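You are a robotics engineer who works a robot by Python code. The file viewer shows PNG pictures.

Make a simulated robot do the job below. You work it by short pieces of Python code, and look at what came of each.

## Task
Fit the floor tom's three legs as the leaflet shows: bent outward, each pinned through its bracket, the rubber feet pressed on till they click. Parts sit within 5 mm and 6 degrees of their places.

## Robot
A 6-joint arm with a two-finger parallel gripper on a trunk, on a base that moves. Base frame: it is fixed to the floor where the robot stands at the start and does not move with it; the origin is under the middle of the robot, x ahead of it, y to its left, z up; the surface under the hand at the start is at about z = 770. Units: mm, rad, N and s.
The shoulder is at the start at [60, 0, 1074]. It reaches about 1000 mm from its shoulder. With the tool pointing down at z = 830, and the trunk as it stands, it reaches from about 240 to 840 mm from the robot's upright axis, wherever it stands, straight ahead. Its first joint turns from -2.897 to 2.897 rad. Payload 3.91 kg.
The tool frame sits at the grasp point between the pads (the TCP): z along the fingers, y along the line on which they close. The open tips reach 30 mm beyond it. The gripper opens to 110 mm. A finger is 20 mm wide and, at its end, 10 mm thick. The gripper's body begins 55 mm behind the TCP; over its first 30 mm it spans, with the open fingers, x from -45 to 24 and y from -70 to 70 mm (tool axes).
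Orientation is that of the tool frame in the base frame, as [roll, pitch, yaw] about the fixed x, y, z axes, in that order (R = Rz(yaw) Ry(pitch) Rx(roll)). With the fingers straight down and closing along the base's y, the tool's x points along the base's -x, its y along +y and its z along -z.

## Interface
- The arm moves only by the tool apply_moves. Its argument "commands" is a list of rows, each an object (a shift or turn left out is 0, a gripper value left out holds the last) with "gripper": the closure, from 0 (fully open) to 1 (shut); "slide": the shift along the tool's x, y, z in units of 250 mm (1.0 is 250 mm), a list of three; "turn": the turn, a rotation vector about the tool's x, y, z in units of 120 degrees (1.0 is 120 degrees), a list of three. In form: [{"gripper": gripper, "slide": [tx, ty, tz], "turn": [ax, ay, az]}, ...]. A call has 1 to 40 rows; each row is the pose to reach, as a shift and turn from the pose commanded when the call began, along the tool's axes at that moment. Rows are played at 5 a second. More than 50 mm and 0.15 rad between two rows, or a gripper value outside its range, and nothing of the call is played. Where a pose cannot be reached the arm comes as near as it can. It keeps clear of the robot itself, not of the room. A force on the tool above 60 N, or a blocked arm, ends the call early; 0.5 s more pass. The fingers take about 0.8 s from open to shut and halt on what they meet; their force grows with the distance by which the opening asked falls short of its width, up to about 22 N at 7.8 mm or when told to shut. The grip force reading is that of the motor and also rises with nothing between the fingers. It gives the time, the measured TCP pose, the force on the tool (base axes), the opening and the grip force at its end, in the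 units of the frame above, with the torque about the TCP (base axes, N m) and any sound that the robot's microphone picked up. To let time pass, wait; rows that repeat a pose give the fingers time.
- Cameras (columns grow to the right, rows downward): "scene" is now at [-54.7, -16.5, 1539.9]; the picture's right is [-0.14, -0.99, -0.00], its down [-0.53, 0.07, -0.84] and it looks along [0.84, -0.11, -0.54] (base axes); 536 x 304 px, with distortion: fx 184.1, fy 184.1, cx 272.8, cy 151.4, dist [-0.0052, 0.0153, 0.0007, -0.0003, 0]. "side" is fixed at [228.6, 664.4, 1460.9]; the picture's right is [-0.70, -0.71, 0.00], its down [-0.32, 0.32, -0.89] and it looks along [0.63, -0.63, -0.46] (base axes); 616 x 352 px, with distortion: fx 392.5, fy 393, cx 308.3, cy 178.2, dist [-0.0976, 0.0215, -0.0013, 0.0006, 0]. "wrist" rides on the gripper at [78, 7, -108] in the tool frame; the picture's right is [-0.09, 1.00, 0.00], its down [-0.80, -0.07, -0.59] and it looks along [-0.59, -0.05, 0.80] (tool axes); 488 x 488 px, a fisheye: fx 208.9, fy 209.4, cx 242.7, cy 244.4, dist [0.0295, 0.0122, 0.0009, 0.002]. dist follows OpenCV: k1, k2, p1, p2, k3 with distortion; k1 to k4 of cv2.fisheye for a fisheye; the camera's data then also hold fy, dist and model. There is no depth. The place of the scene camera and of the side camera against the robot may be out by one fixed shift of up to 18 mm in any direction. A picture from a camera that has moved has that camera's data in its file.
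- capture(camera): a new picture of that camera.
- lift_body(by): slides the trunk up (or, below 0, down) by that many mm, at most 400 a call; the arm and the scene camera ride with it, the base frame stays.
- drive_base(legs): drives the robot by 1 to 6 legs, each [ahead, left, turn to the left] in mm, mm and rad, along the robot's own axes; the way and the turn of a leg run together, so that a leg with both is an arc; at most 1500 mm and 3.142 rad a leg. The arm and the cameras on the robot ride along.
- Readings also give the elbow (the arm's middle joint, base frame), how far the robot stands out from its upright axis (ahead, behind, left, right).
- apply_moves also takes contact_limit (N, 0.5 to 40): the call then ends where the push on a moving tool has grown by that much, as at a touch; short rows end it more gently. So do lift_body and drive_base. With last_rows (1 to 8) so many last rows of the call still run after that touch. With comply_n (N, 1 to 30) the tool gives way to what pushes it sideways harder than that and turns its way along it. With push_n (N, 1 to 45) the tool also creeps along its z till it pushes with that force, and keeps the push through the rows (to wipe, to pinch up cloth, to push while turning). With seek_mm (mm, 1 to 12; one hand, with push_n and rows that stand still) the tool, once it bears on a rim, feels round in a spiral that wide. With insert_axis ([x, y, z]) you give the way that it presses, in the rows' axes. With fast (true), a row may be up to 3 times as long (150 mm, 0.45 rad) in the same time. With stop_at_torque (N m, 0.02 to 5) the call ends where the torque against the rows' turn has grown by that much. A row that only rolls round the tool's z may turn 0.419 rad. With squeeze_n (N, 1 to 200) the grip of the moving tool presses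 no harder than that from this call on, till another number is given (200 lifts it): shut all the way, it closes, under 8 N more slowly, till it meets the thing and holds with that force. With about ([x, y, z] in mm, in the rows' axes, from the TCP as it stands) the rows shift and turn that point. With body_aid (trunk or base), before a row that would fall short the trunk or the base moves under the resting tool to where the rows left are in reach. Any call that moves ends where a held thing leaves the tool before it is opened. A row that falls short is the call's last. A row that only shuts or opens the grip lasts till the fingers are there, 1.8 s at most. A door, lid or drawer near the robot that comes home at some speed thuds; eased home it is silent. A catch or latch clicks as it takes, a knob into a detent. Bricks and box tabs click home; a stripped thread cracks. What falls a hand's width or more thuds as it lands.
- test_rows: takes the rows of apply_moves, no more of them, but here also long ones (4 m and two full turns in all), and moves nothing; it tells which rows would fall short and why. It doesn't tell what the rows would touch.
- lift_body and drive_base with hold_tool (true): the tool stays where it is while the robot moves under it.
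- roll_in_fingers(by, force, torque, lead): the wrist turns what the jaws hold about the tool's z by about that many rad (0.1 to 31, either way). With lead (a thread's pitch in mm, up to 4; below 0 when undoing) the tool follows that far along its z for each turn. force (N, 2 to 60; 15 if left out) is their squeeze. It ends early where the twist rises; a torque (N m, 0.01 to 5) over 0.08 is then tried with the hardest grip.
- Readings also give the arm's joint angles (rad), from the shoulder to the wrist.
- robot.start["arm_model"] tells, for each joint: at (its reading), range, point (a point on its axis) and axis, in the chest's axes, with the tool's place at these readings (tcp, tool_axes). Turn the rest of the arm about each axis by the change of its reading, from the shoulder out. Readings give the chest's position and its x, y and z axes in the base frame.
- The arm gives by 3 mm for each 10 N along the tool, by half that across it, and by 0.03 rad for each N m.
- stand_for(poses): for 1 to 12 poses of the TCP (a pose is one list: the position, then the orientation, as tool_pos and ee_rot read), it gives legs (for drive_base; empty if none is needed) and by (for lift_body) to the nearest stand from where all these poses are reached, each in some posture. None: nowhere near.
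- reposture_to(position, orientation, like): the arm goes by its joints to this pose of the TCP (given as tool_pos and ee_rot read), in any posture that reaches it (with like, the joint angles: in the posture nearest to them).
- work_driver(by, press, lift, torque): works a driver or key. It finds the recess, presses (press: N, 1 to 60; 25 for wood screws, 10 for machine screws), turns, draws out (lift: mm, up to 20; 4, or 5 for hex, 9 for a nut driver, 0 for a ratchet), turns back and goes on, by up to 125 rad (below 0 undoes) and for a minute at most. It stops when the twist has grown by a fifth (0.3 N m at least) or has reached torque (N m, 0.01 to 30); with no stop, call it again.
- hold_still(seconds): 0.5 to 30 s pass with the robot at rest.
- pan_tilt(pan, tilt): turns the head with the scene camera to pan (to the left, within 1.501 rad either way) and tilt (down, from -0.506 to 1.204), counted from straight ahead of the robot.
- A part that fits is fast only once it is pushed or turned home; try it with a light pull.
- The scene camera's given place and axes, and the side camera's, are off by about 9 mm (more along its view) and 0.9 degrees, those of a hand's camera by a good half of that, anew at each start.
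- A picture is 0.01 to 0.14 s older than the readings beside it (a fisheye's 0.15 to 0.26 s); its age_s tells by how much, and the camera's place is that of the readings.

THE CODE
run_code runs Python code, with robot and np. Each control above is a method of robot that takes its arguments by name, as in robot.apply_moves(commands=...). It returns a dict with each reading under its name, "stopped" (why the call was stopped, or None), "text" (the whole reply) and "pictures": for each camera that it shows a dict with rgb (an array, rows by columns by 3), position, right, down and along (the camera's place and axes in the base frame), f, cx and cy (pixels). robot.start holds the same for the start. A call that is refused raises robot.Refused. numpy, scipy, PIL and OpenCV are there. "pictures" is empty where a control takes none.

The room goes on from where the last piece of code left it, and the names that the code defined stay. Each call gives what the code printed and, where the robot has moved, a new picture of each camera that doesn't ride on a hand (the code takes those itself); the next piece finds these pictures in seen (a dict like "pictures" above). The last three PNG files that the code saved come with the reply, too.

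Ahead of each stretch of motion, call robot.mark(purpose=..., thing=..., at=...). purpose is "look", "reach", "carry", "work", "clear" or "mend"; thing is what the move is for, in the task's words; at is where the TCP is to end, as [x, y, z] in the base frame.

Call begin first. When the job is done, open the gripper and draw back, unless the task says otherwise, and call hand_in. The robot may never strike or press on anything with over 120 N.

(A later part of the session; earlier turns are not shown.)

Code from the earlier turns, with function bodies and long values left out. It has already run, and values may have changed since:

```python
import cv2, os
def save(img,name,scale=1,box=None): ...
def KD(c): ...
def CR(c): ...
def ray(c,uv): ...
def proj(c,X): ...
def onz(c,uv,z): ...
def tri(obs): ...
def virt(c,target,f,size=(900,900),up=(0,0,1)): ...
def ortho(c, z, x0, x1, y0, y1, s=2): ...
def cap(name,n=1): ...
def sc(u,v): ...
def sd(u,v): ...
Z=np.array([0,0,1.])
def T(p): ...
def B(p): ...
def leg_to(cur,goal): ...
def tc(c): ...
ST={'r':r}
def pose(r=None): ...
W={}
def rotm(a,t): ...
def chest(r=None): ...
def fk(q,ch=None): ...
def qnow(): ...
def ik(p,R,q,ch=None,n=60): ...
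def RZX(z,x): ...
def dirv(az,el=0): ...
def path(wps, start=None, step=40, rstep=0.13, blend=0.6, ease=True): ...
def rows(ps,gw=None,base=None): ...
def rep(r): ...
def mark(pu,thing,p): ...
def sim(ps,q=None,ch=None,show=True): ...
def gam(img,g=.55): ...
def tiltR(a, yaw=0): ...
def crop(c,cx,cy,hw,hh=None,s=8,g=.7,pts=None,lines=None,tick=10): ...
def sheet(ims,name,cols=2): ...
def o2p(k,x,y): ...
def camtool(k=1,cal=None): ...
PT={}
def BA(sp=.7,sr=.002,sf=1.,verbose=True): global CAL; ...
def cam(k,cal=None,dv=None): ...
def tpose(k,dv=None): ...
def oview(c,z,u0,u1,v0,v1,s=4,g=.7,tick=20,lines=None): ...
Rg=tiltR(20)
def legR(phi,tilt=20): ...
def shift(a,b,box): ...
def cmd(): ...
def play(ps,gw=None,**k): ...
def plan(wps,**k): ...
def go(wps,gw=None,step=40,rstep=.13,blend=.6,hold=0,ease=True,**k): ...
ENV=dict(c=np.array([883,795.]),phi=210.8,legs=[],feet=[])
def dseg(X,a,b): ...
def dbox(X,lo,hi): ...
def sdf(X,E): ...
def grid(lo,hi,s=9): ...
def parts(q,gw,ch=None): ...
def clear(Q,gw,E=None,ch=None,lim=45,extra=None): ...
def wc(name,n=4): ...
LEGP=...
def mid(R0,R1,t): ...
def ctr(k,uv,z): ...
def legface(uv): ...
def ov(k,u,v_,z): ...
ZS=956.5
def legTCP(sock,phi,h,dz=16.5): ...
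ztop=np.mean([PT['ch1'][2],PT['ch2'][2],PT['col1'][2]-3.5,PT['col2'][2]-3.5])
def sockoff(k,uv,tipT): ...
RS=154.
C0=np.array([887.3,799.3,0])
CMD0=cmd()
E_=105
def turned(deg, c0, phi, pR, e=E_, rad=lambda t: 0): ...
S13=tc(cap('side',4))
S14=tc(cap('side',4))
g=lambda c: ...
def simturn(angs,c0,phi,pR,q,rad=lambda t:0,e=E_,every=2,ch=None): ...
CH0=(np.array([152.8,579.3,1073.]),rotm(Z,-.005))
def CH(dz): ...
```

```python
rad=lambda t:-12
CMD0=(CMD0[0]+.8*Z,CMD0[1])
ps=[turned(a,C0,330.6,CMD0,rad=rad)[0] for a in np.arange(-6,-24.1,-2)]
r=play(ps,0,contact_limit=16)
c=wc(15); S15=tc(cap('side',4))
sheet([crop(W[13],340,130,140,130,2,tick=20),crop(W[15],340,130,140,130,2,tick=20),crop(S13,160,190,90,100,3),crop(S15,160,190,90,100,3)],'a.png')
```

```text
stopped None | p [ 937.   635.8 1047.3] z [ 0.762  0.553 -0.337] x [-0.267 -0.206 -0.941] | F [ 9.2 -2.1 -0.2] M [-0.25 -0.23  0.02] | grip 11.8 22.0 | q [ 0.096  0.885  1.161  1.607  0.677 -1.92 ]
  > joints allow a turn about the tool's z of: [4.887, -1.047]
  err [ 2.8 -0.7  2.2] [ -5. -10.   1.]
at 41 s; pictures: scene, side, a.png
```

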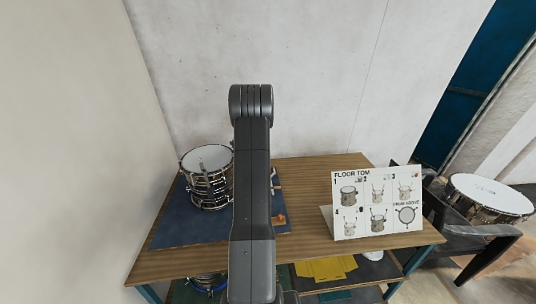

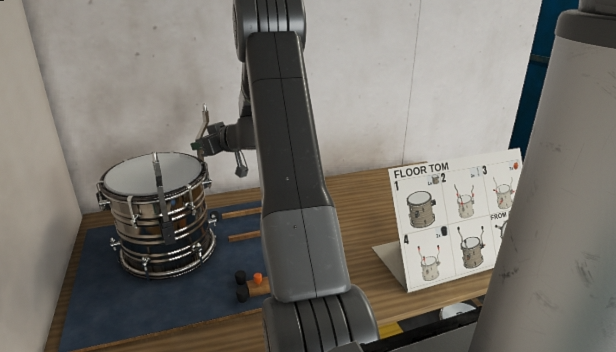

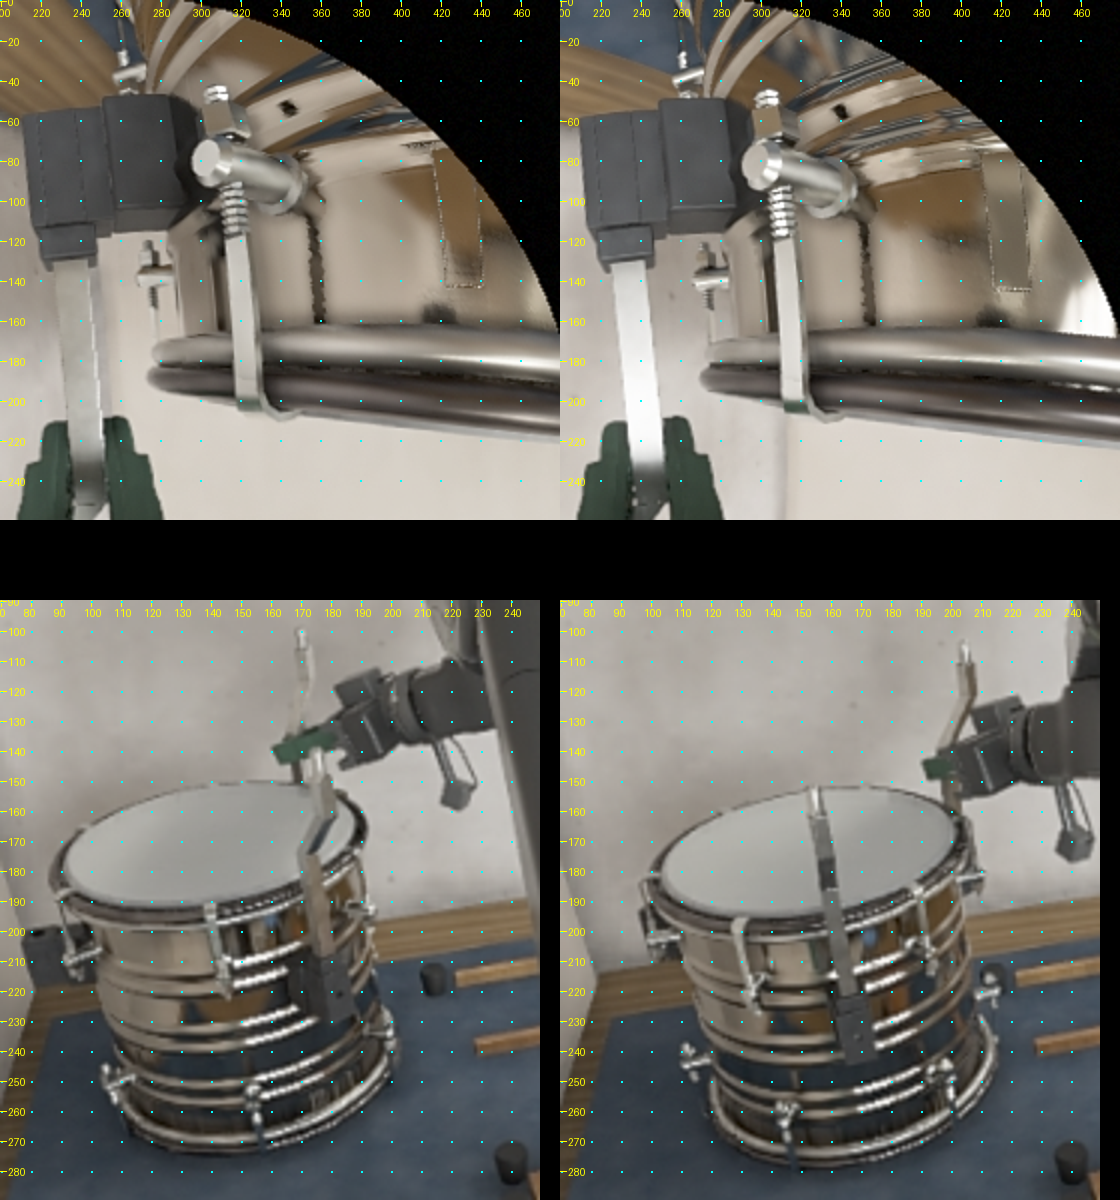

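```python
r=rep(robot.lift_body(by=-370,hold_tool=True)); print(chest(),r['trunk travel left (down, up)'],cmd()[0])
c=wc(16); sheet([crop(W[15],340,130,140,130,2,tick=20),crop(W[16],340,130,140,130,2,tick=20)],'a.png')
```

```text
stopped None | p [ 937.2  636.2 1047. ] z [ 0.762  0.55  -0.341] x [-0.27  -0.208 -0.94 ] | F [ 6.  -3.1 -0.3] M [-0.37 -0.13 -0.12] | grip 11.7 22.2 | q [ 0.009  0.583  0.654  0.777  0.923 -0.794]
(array([152.926, 579.709, 704.7  ]), array([[ 1.   ,  0.005,  0.002],
       [-0.005,  1.   , -0.   ],
       [-0.002,  0.   ,  1.   ]])) [-119.0, 421.0] [ 934.234  636.586 1045.1  ]
at 47 s; pictures: scene, side, a.png
```

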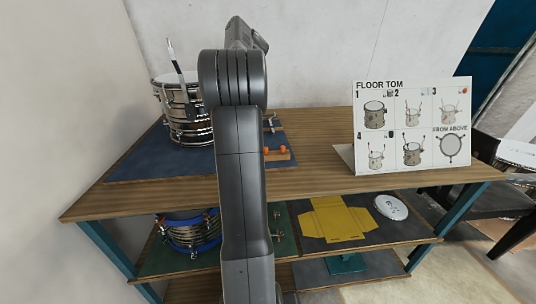

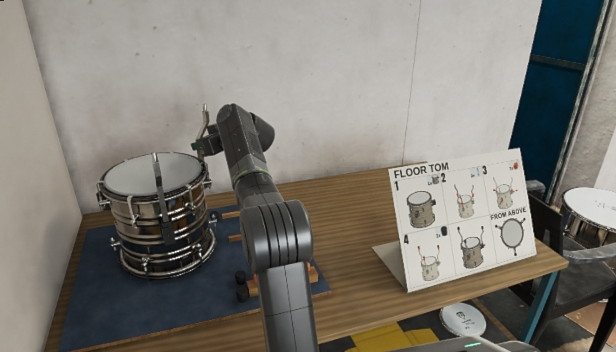

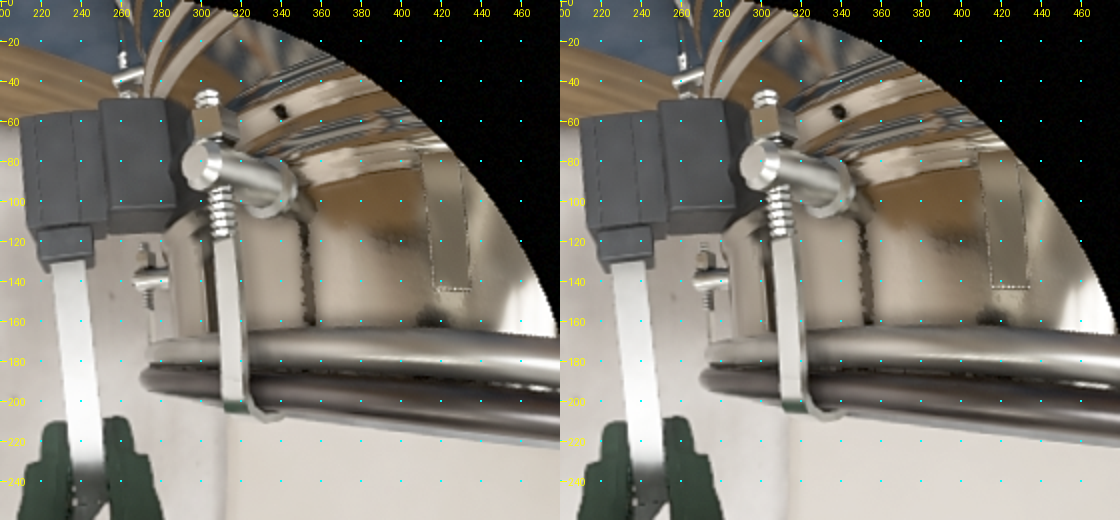

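```python
C1=turned(-24,C0,330.6,CMD0,rad=rad)[1]; CMD1=cmd(); rad1=lambda t:-5
angs=-np.cumsum([1,1.5,2]+[2.5]*15+[2,1.5,.5])
ps=[turned(a,C1,306.6,CMD1,110,rad1)[0] for a in angs]; print(angs[-1],turned(angs[-1],C1,306.6,CMD1,110,rad1)[1],turned(-90,C1,306.6,CMD1,110,rad1)[1])
t=robot.test_rows(commands=rows(ps,0,cmd()))['text']; print(t); assert 'every row' in t
r=play(ps,0)
c=wc(17); S17=tc(cap('side',4))
sheet([crop(W[13],340,130,140,130,2,tick=20),crop(W[17],340,130,140,130,2,tick=20),crop(S15,170,200,90,100,3),crop(S17,170,200,90,100,3)],'a.png')
```

```text
-46.0 [770.213 753.434   0.   ] [701.821 799.569   0.   ]
every row is in reach
stopped None | p [ 731.6  601.9 1046. ] z [ 0.927 -0.159 -0.339] x [-0.336  0.045 -0.941] | F [ 8.2 -4.   3.2] M [-0.27  0.01 -0.05] | grip 11.9 21.5 | q [-0.284  0.054  1.585 -0.974  0.52   1.056]
  > joints allow a turn about the tool's z of: [1.92, -4.014]
  err [ 1.9 -1.8  0.9] [-12.  -1.   7.]
at 51 s; pictures: scene, side, a.png
```

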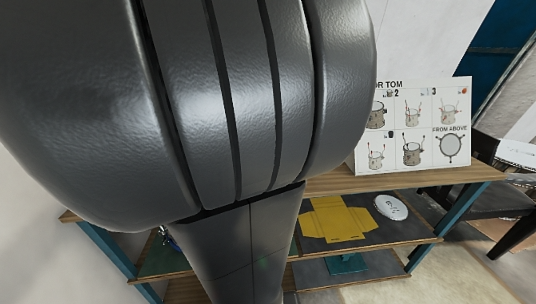

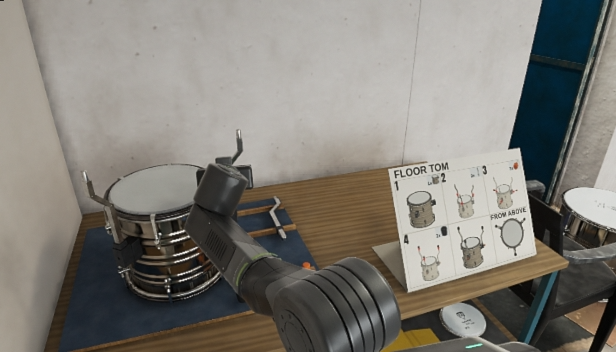

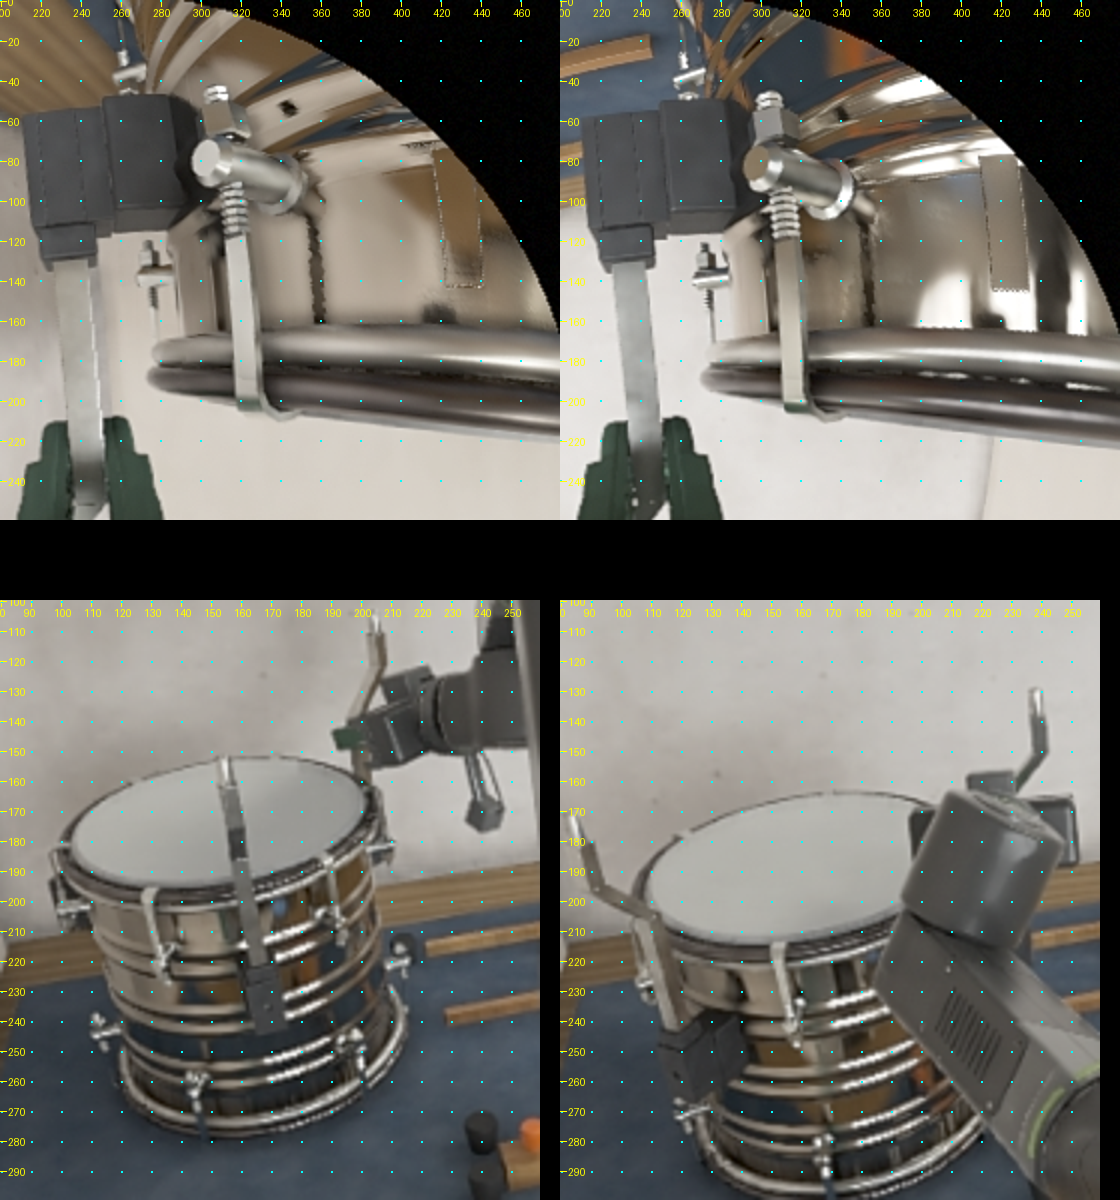

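```python
ZH=934.5; RF=166.
def pinR(n,m,beta):
    b=np.radians(beta); return RZX(np.cos(b)*n-np.sin(b)*m,-(np.sin(b)*n+np.cos(b)*m))
def pinPose(c,phi,el,beta,rg,zg=18):
    # el: 0 = hand comes from the clockwise side, 90 = from above, 180 = from the other side; rg: radius of grip point
    n=-dirv(phi); m=np.cos(np.radians(el))*dirv(phi-90)+np.sin(np.radians(el))*Z; R=pinR(n,m,beta)
    return np.r_[c[:2],ZH]-n*rg-zg*R[:,2],R
def iks(p,R,ch):
    out=[]
    for s in([0,.8,1.2,0,1,0],[0,.8,1.2,1.4,1.2,-1.5],[0,.8,1.2,-1.4,1.2,1.5],[0,.8,1.2,1.4,1.2,1.5],[0,.8,1.2,-1.4,1.2,-1.5],[0,.8,1.6,0,-1,0],[0,.8,1.6,-1.2,-1,1.2],[0,.8,1.6,1.2,-1,-1.2],[0,.8,1.2,0,1,2.5],[0,.8,1.2,0,1,-2.5]):
        q,e=ik(p,R,s,ch,40)
        if e<1e-3 and not any(np.abs(q-o).max()<.05 for o in out): out.append(q)
    return out
for tot in(-118,):
    (p,R),c=turned(tot+24,C1,306.6,CMD1,110,rad1); sock=p+16.5*R[:,2]; phiC=330.6+tot+1.7; c=sock-RS*dirv(phiC)
    E=dict(ENV,c=c[:2],phi=phiC-120,legs='ABC'); print(tot,c,phiC,ik(p,R,qnow()))
    for nm,phi,els in(('B',phiC+120,(0,30,50)),('C',phiC,(30,60,90))):
      for dz in(-150,):
        for beta in(45,60):
          for el in els:
            P_=pinPose(c,phi,el,beta,RF+15+32); P2=pinPose(c,phi,el,beta,RF+15)
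            for q in iks(*P_,CH(dz)):
                if q[4]>0: print(nm,dz,beta,el,q.round(2),end=''); clear([q,ik(*P2,q,CH(dz))[0]],30,E,CH(dz),35)
```

```text
-118 [ 694.72   809.674 1039.457] 214.3 (array([-0.985,  0.212,  1.442, -1.161,  1.932,  1.806]), np.float64(3.0758835426997743e-07))
B -150 60 0 [0.11 1.17 0.65 1.52 1.76 2.88]  clear: fing-brB 4@1, fing-legB 6@1
B -150 60 50 [-0.03  1.09  0.45  0.84  1.78 -2.75]  clear: fing-brB 4@1, fing-legB 15@1, body-legB 22@1, elbow-legC 33@1
C -150 45 30 [-0.7   0.22  2.6  -2.2   1.    1.68]  clear: fing-brC 3@1, fing-legC 10@1
C -150 45 90 [-0.47 -0.12  2.24  0.38  0.26 -0.47]  clear: fing-brC 4@1, fing-legC 22@1
C -150 60 30 [-1.01  0.25  2.46 -1.53  1.09  1.37]  clear: fing-brC 4@1, fing-legC 12@1
C -150 60 60 [-0.81 -0.01  2.38 -1.15  0.61  0.98]  clear: fing-brC 4@1, fing-legC 16@1, body-legC 21@1
C -150 60 90 [-0.52 -0.07  2.14  0.08  0.55 -0.14]  clear: fing-brC 5@1, body-legC 21@1, fing-legC 22@1, wrist-legC 24@1, flange-legC 31@1
at 51 s; pictures: none, as the robot has not moved
```

```python
tot=-114
(p,R),c=turned(tot+24,C1,306.6,CMD1,110,rad1); sock=p+16.5*R[:,2]; phiC=330.6+tot+1.7; c=sock-RS*dirv(phiC)
E=dict(ENV,c=c[:2],phi=phiC-120,legs='ABC')
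ok=0
for beta in(55,60):
  for el in(-10,0):
    for q in iks(*pinPose(c,phiC+120,el,beta,RF+15+34),CH(-150)):
        if q[4]>0: print(beta,el,q.round(2)); ok+=1
assert ok
angs=-46-np.cumsum([1,1.5,2]+[2.5]*14+[2,1.5,1])
ps=[turned(a,C1,306.6,CMD1,110,rad1)[0] for a in angs]; print(angs[-1])
t=robot.test_rows(commands=rows(ps,0,cmd()))['text']; print(t); assert 'every row' in t
o=sim(ps,show=False); clear(o[-1],12,E,lim=70)
r=play(ps,0)
c=wc(18); S18=tc(cap('side',4))
sheet([crop(W[13],340,130,140,130,2,tick=20),crop(W[18],340,130,140,130,2,tick=20)],'a.png')
```

```text
55 -10 [0.1  1.33 0.41 1.66 1.93 2.92]
60 -10 [0.11 1.28 0.51 1.66 1.86 2.86]
60 0 [0.1  1.23 0.52 1.53 1.81 2.95]
-90.0
every row is in reach
  clear: fing-legC -6@0, fing-drum 13@0, body-drum 17@0, body-lug 22@0, fing-lug 34@0, body-legC 45@0, flange-lug 48@0, flange-drum 50@0, cam-lug 61@0, cam-drum 62@0, wrist-drum 67@0, fing-brC 67@0
stopped None | p [ 569.1  718.1 1047.2] z [ 0.547 -0.763 -0.345] x [-0.21   0.274 -0.938] | F [ 0.9 -6.2 -5.1] M [-0.22  0.32 -0.09] | grip 11.9 22.2 | q [-0.949  0.169  1.484 -1.18   1.841  1.754]
  > joints allow a turn about the tool's z of: [1.222, -4.712]
  err [ 0.5 -2.   2.1] [-3. 10. -5.]
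at 56 s; pictures: scene, side, a.png
```

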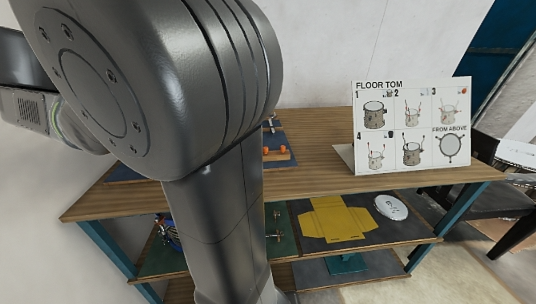

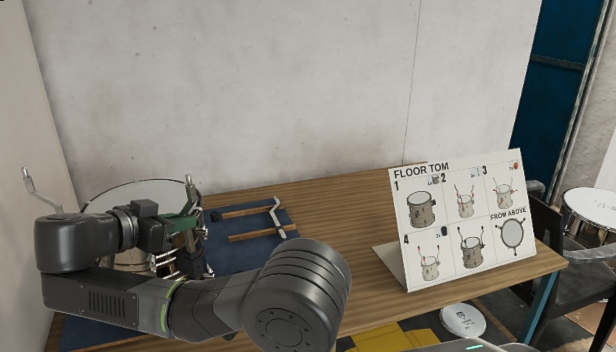

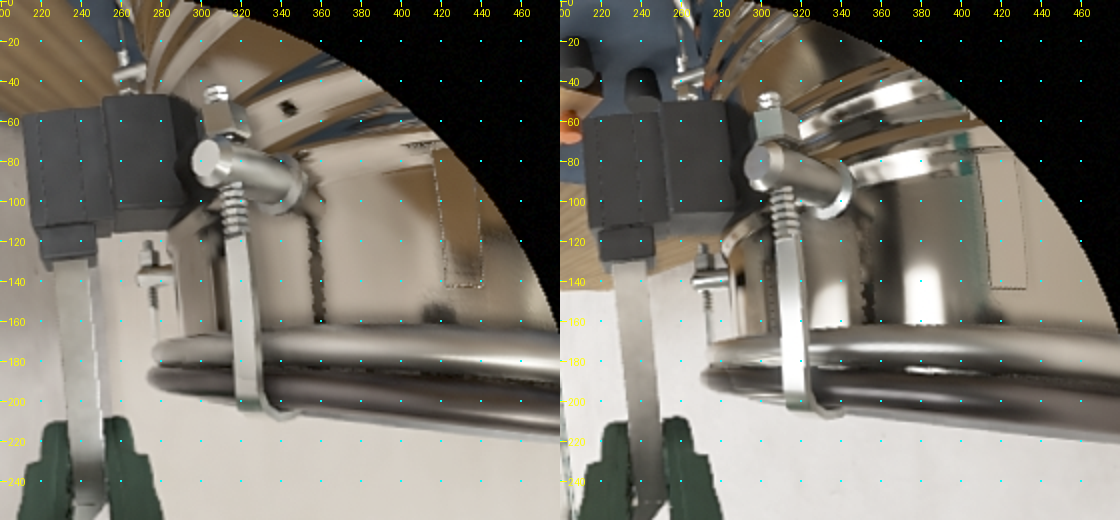

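```python
p,R=pose(); sock=p+16.5*R[:,2]; phiC=218.; cD=sock-RS*dirv(phiC); print(cD)
ENV.update(c=cD[:2],phi=phiC-120,legs='AC')
pC,RC=cmd(); R2=rotm(Z,np.radians(8))@RC
ps=plan([(pC-30*RC[:,2],RC),(pC-58*RC[:,2]+[-6,0,10],R2)],step=25); o=sim(ps); clear(o,38,lim=70)
for dz in(50,100,150,230): clear(o[-1],38,ch=(chest()[0]+dz*Z,chest()[1]),lim=60)
mark('clear','leg',ps[-1][0]+230*Z)
r=play([cmd()],38)
r=play(ps,38)
c=wc(19); save(c['rgb'],'w.png',2)
```

```text
[ 699.481  800.281 1041.501]
[[-0.97  0.18  1.48 -1.18  1.85  1.77  0.  ]
 [-1.01  0.18  1.46 -1.18  1.88  1.76  0.  ]
 [-1.05  0.17  1.44 -1.18  1.9   1.74  0.  ]
 [-1.1   0.15  1.44 -1.19  1.89  1.72  0.  ]
 [-1.12  0.14  1.44 -1.2   1.89  1.7   0.  ]] [-1.12  0.14  1.44 -1.2   1.89  1.7   0.  ] max e 0.0 max dq [0.05 0.02 0.02 0.01 0.03 0.03]
  clear: fing-drum 4@0, fing-legC 7@0, body-drum 20@0, body-lug 28@0, fing-lug 31@0, body-legC 54@0, flange-lug 55@0, flange-drum 56@0, cam-drum 69@0
  clear: fing-legC 33@0
  clear: fing-legC 42@0
  clear: 
  clear: 
stopped None | p [ 569.   717.3 1047.5] z [ 0.559 -0.757 -0.338] x [-0.202  0.271 -0.941] | F [-0.3 -0.5 -0.1] M [ 0.03 -0.03  0.  ] | grip 37.6 0.1 | q [-0.946  0.164  1.494 -1.185  1.827  1.763]
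  > mean force: [-0.06, -0.02, -0.35]
  > joints allow a turn about the tool's z of: [1.222, -4.712]
  err [ 0.4 -2.7  2.4] [-4. -1.  6.]
stopped None | p [ 532.2  763.8 1075.9] z [ 0.657 -0.672 -0.343] x [-0.239  0.245 -0.939] | F [-0.2  0.4  0.4] M [0.05 0.   0.01] | grip 37.6 0.1 | q [-1.117  0.141  1.438 -1.201  1.885  1.7  ]
  > joints allow a turn about the tool's z of: [1.222, -4.712]
  err [ 1.8 -0.2  1. ] [1. 0. 4.]
at 60 s; pictures: scene, side, w.png
```

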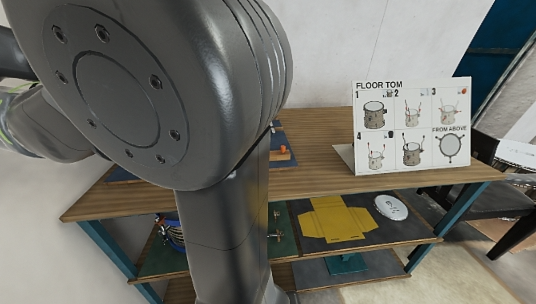

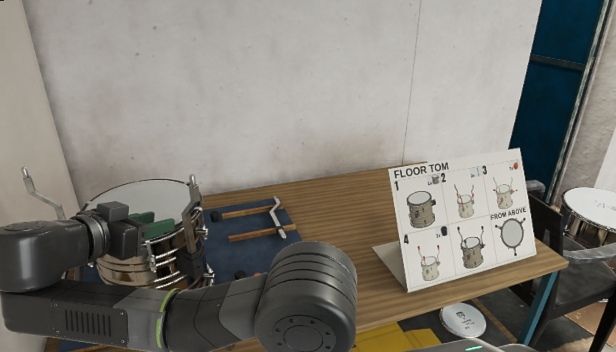

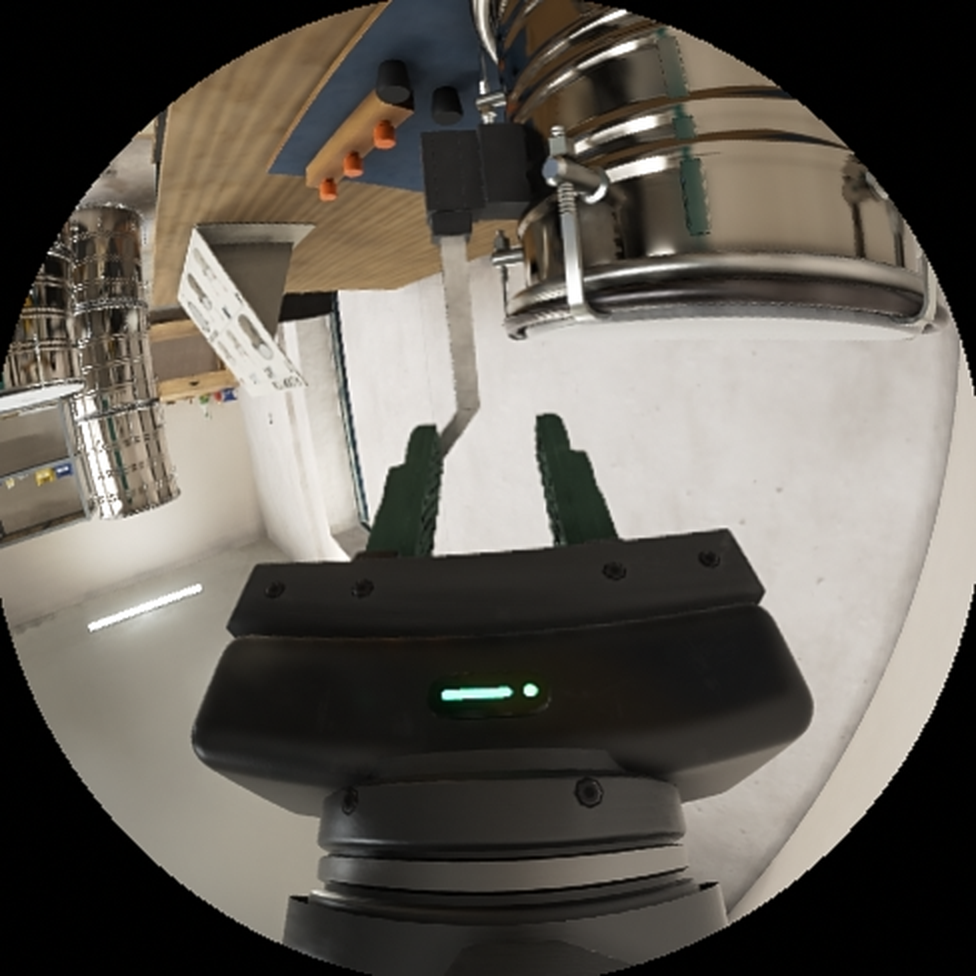

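```python
r=rep(robot.lift_body(by=240)); ST['cmd']=(cmd()[0]+240*Z,cmd()[1]); print(pose()[0]-cmd()[0],chest()[0])
pg3=np.array([911.5,457.1,816.])
p,R=cmd()
ps=plan([((660,600,1255),mid(R,Rg,.45)),((830,475,1050),mid(R,Rg,.85)),((905,457,875),Rg),(pg3,Rg)],step=44,rstep=.14)
o=sim(ps); clear(o,38); print(len(ps),robot.test_rows(commands=rows(ps,38,cmd()))['text'])
```

```text
stopped None | p [ 531.7  764.7 1315.9] z [ 0.657 -0.672 -0.343] x [-0.239  0.245 -0.939] | F [-0.1 -0.7  0. ] M [-0.01  0.03  0.01] | grip 37.6 0.0 | q [-1.119  0.141  1.438 -1.201  1.888  1.7  ]
[1.241 0.634 0.963] [151.421 580.542 945.5  ]
[[-1.08  0.12  1.45 -1.16  1.84  1.66  0.  ]
 [-0.87  0.07  1.43 -0.96  1.65  1.42  0.  ]
 [-0.6   0.09  1.33 -0.69  1.52  1.05  0.  ]
 [-0.35  0.19  1.2  -0.43  1.5   0.7   0.  ]
 [-0.18  0.35  1.1  -0.27  1.51  0.46  0.  ]
 [-0.06  0.55  0.95 -0.15  1.59  0.26  0.  ]
 [ 0.02  0.79  0.72 -0.08  1.73  0.09  0.  ]
 [ 0.05  1.    0.55 -0.05  1.81  0.    0.  ]
 [ 0.07  1.22  0.32 -0.03  1.91 -0.06  0.  ]
 [ 0.07  1.4   0.16 -0.03  1.93 -0.08  0.  ]] [ 0.07  1.43  0.15 -0.03  1.92 -0.08  0.  ] max e 0.0001 max dq [0.14 0.12 0.13 0.14 0.1  0.2 ]
  clear: fing-table 2@19
20 every row is in reach
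at 63 s; pictures: scene, side
```

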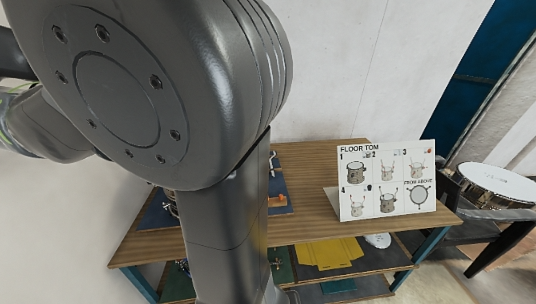

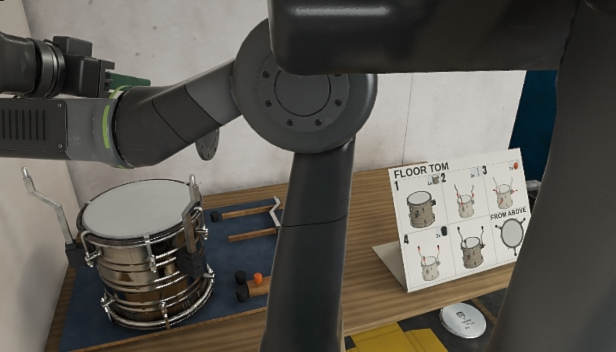

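```python
pg3=np.array([910.5,457.1,817.5])
ps=plan([((660,600,1255),mid(R,Rg,.45)),((830,475,1050),mid(R,Rg,.85)),((902,457,875),Rg),(pg3,Rg)],step=44,rstep=.14)
mark('reach','leg',pg3)
r=play(ps,38); print(chest()[0])
c=wc(20); 
sheet([crop(W[20],250,160,100,110,4,pts=proj(cam(20),[PT[n] for n in('col3','bend3','barR','barL')])),oview(cam(20),805,770,960,390,510,4)],'a.png'); print(tpose(20)[0])
```

```text
stopped None | p [914.1 461.4 820.8] z [-0.342  0.001 -0.94 ] x [-0.94  -0.006  0.342] | F [ 0.6 -0.3 -0.6] M [-0.   -0.01  0.03] | grip 37.6 0.1 | q [ 0.063  1.401  0.18  -0.023  1.906 -0.077]
  > joints allow a turn about the tool's z of: [2.967, -2.793]
  err [3.6 4.3 3.3] [ 3. -0.  5.]
[153.03  578.096 944.8  ]
[913.846 461.36  820.633]
at 68 s; pictures: scene, side, a.png
```

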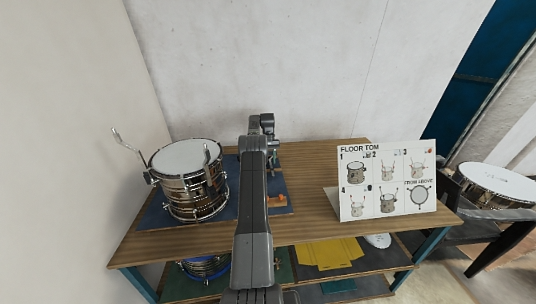

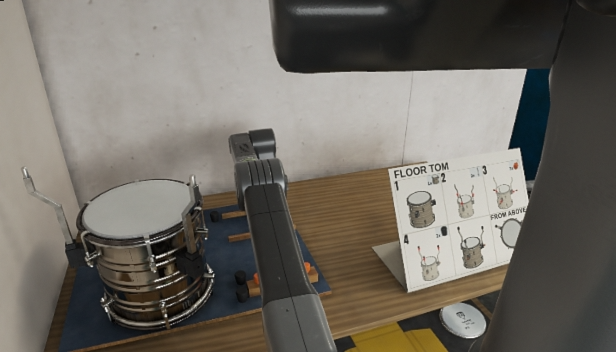

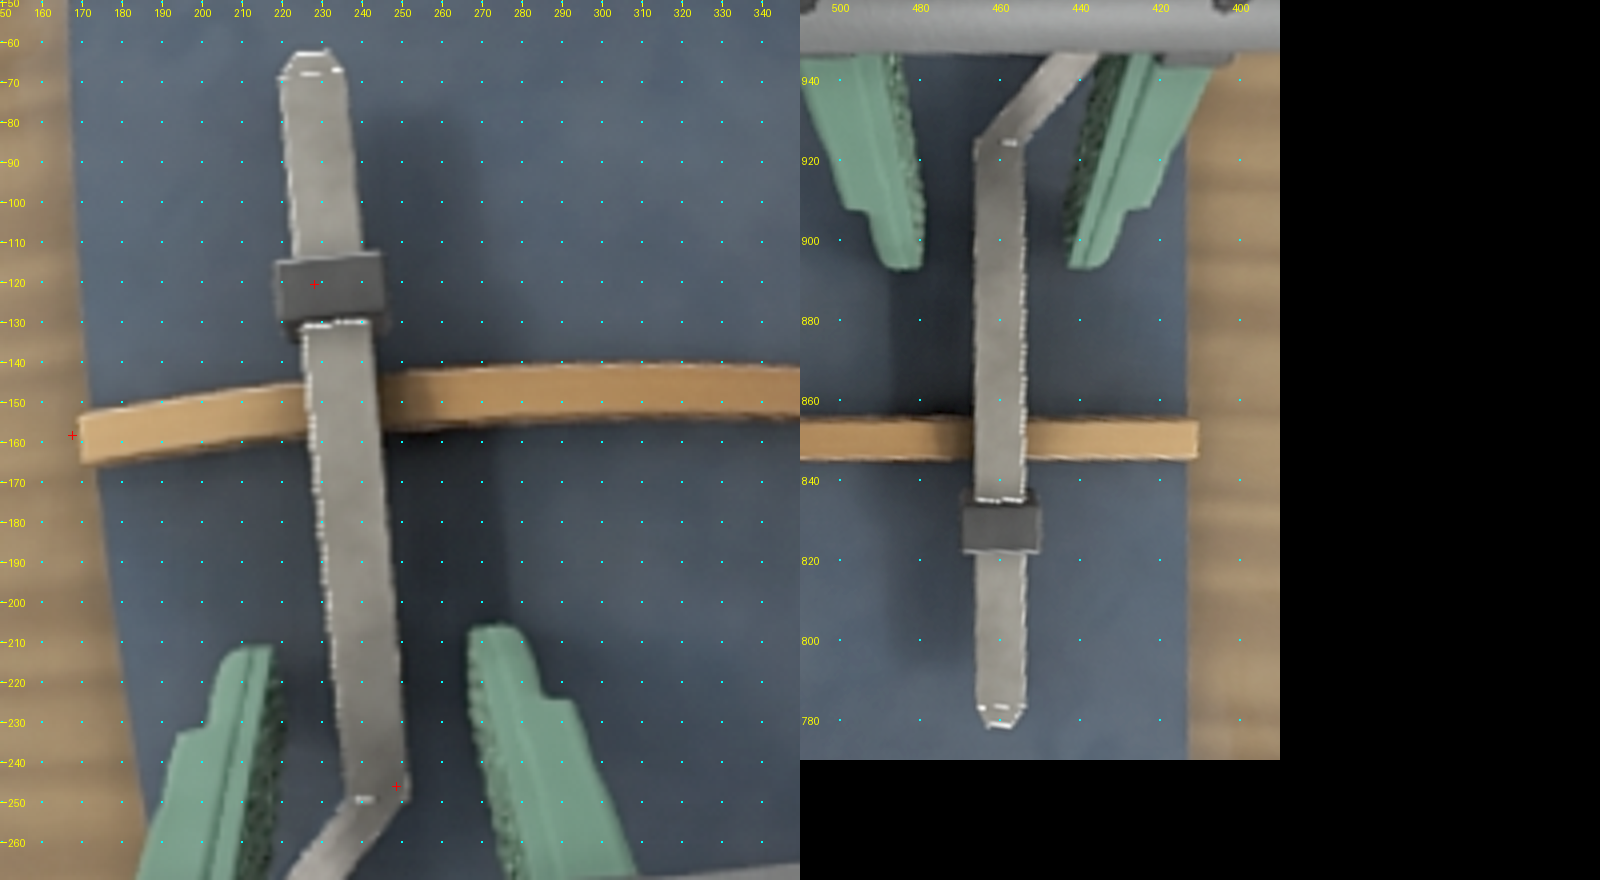

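```python
r=play([(cmd()[0]+[-1.6,-1.2,-3.2],Rg)],0)
c=wc(21); assert 11<r['grip_width']<12.5
# rebase the commanded-pose bookkeeping on the readings
ST['cmd']=(cmd()[0]+[2,2,2],cmd()[1])
phiB=338.; sB=np.r_[ENV['c'],0]+RS*dirv(phiB); goal=legTCP(sB,phiB,95)
ps=plan([((895,465,880),Rg),((865,560,1040),mid(Rg,goal[1],.45)),((850,665,1135),mid(Rg,goal[1],.88)),goal]); o=sim(ps); clear(o,12,extra=(LEGP,8))
o2=sim(path([legTCP(sB,phiB,0)],start=goal),o[-1,:6]); clear(o2,12)
sheet([crop(W[5],235,160,30,110,4),crop(W[21],235,160,30,110,4)],'a.png')
```

```text
stopped None | p [910.9 458.5 816.8] z [-0.342  0.001 -0.94 ] x [-0.94  -0.006  0.342] | F [-0.1  0.3 -1.2] M [-0.01 -0.05  0.01] | grip 12.0 22.2 | q [ 0.066  1.398  0.195 -0.024  1.894 -0.079]
  > joints allow a turn about the tool's z of: [2.967, -2.793]
  err [2.  2.6 2.5] [ 3. -0.  5.]
[[ 0.07  1.37  0.21 -0.02  1.9  -0.07  0.  ]
 [ 0.06  1.21  0.36  0.01  1.86 -0.1   0.  ]
 [ 0.05  1.03  0.57  0.11  1.67 -0.23  0.  ]
 [ 0.05  0.88  0.7   0.24  1.54 -0.38  0.  ]
 [ 0.05  0.76  0.79  0.39  1.43 -0.55  0.  ]
 [ 0.05  0.68  0.86  0.56  1.34 -0.74  0.  ]
 [ 0.06  0.63  0.91  0.76  1.28 -0.96  0.  ]
 [ 0.06  0.6   0.94  0.97  1.26 -1.18  0.  ]
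 [ 0.02  0.58  1.    1.16  1.22 -1.41  0.  ]] [ 0.01  0.58  1.01  1.21  1.21 -1.46  0.  ] max e 0.0001 max dq [0.03 0.1  0.11 0.11 0.1  0.12]
  clear: fing-table 18@0, held-drum 21@17, held-table 23@0, held-lug 41@15, held-brB 44@16
[[ 0.01  0.59  1.04  1.22  1.2  -1.5   0.  ]
 [ 0.01  0.62  1.08  1.25  1.18 -1.58  0.  ]
 [ 0.01  0.66  1.12  1.28  1.16 -1.65  0.  ]
 [ 0.02  0.67  1.14  1.29  1.15 -1.69  0.  ]] [ 0.02  0.67  1.14  1.29  1.15 -1.69  0.  ] max e 0.0 max dq [0.   0.03 0.04 0.03 0.02 0.08]
  clear: fing-drum 13@3, body-drum 18@3, body-lug 24@3, fing-lug 35@3
at 69 s; pictures: scene, side, a.png
```

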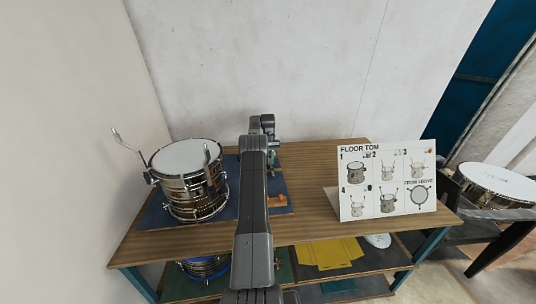

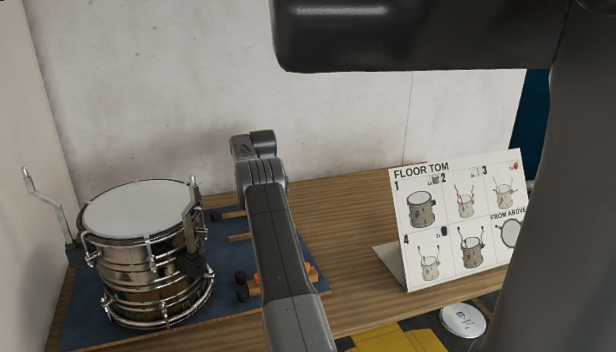

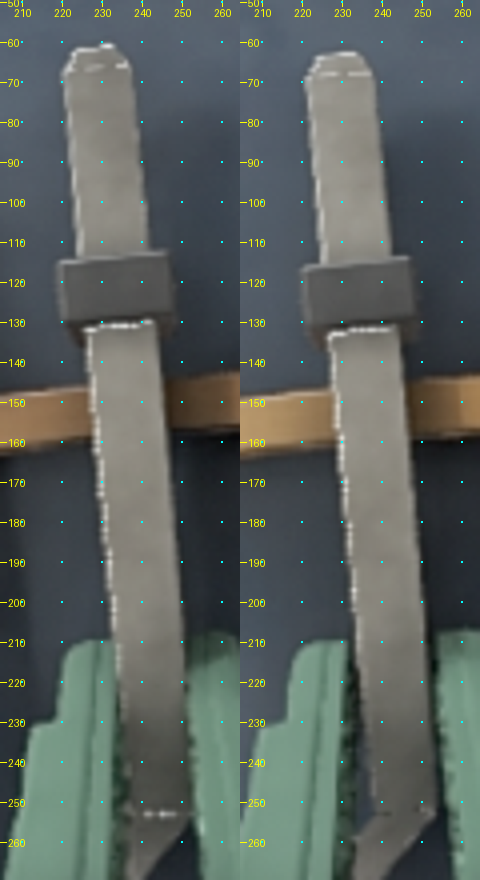

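```python
mark('carry','leg',legTCP(sB,phiB,0)[0])
r=play(ps,0)
c=wc(22); sheet([crop(W[22],230,40,40,40,10,.5),crop(W[6],235,160,30,110,4),crop(W[22],235,160,30,110,4)],'a.png',3)
```

```text
stopped None | p [ 834.1  724.4 1141.4] z [ 0.351  0.872 -0.34 ] x [-0.131 -0.314 -0.94 ] | F [-0.8 -0.4 -2. ] M [-0.02  0.01  0.01] | grip 12.1 22.1 | q [ 0.014  0.578  1.019  1.21   1.218 -1.464]
  > joints allow a turn about the tool's z of: [4.363, -1.396]
  err [-2.3 -3.9  0.8] [ 4.  3. -0.]
at 73 s; pictures: scene, side
```

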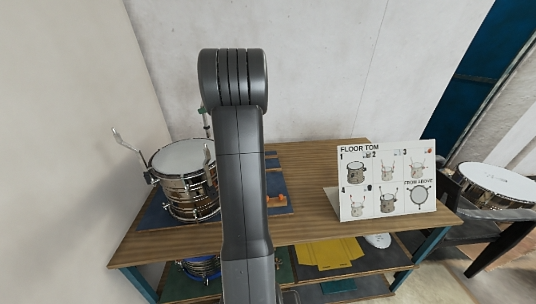

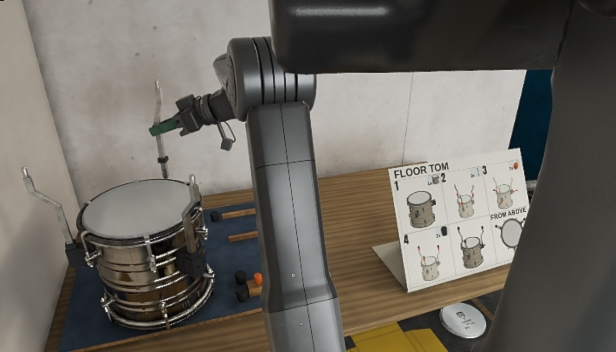

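View /workdir/runs/start0/a.png

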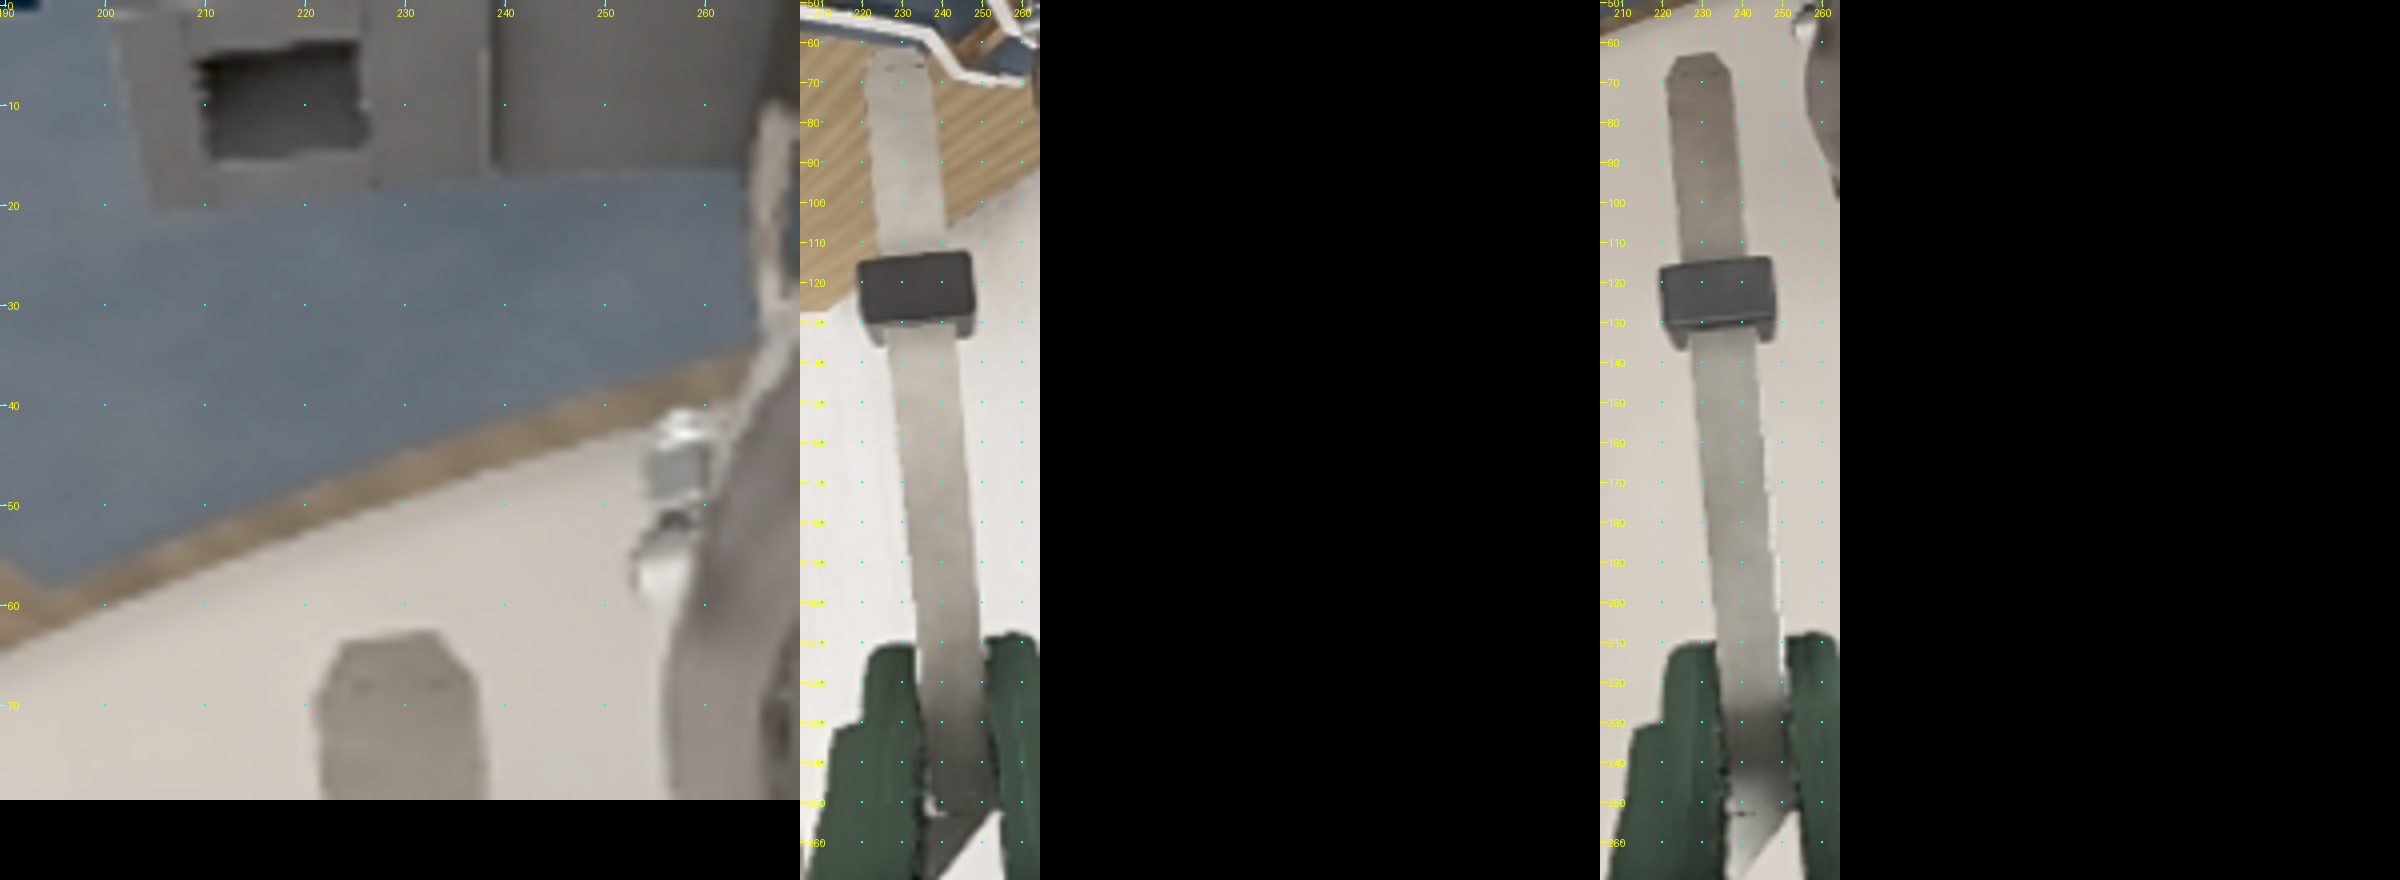

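```python
ztop0=ztop; ztop=ztop0-1.3; tipT=legface((229,67.9)); ztop=ztop0
k22=[(208.8,5.6),(225.4,3.6),(226.5,14.2),(210.6,15.7)]
d=sockoff(22,k22,tipT); print(d)
X=onz(cam(22),[(205,20.8),(239,17.3),(262,16.4)],ZS); print(np.linalg.norm(X[0]-X[1]),np.degrees(np.arctan2(*(X[0]-X[1])[1::-1])))
assert np.linalg.norm(d[:2])<14
p,R=cmd(); r=go([(p+[d[0],d[1],-37],R)],0,step=25)
c=wc(23); sheet([crop(W[23],232,45,40,45,9,.5)],'a.png')
```

```text
sock [840.894 732.153 956.5  ] [(11.9, -113.9), (12.5, 156.9), (12.3, 67.1), (12.7, -25.3)] tip [ 840.5    741.711 1013.276]
[  0.394  -9.558 -56.776]
28.000254965088892 -23.87793840748913
stopped None | p [ 834.9  715.7 1104.4] z [ 0.351  0.872 -0.34 ] x [-0.131 -0.314 -0.94 ] | F [-0.  -0.4 -1.8] M [-0.07  0.05  0.03] | grip 12.1 22.5 | q [ 0.033  0.609  1.072  1.241  1.208 -1.557]
  > joints allow a turn about the tool's z of: [4.538, -1.396]
  err [-1.9 -3.   0.8] [ 4.  3. -0.]
at 74 s; pictures: scene, side, a.png
```

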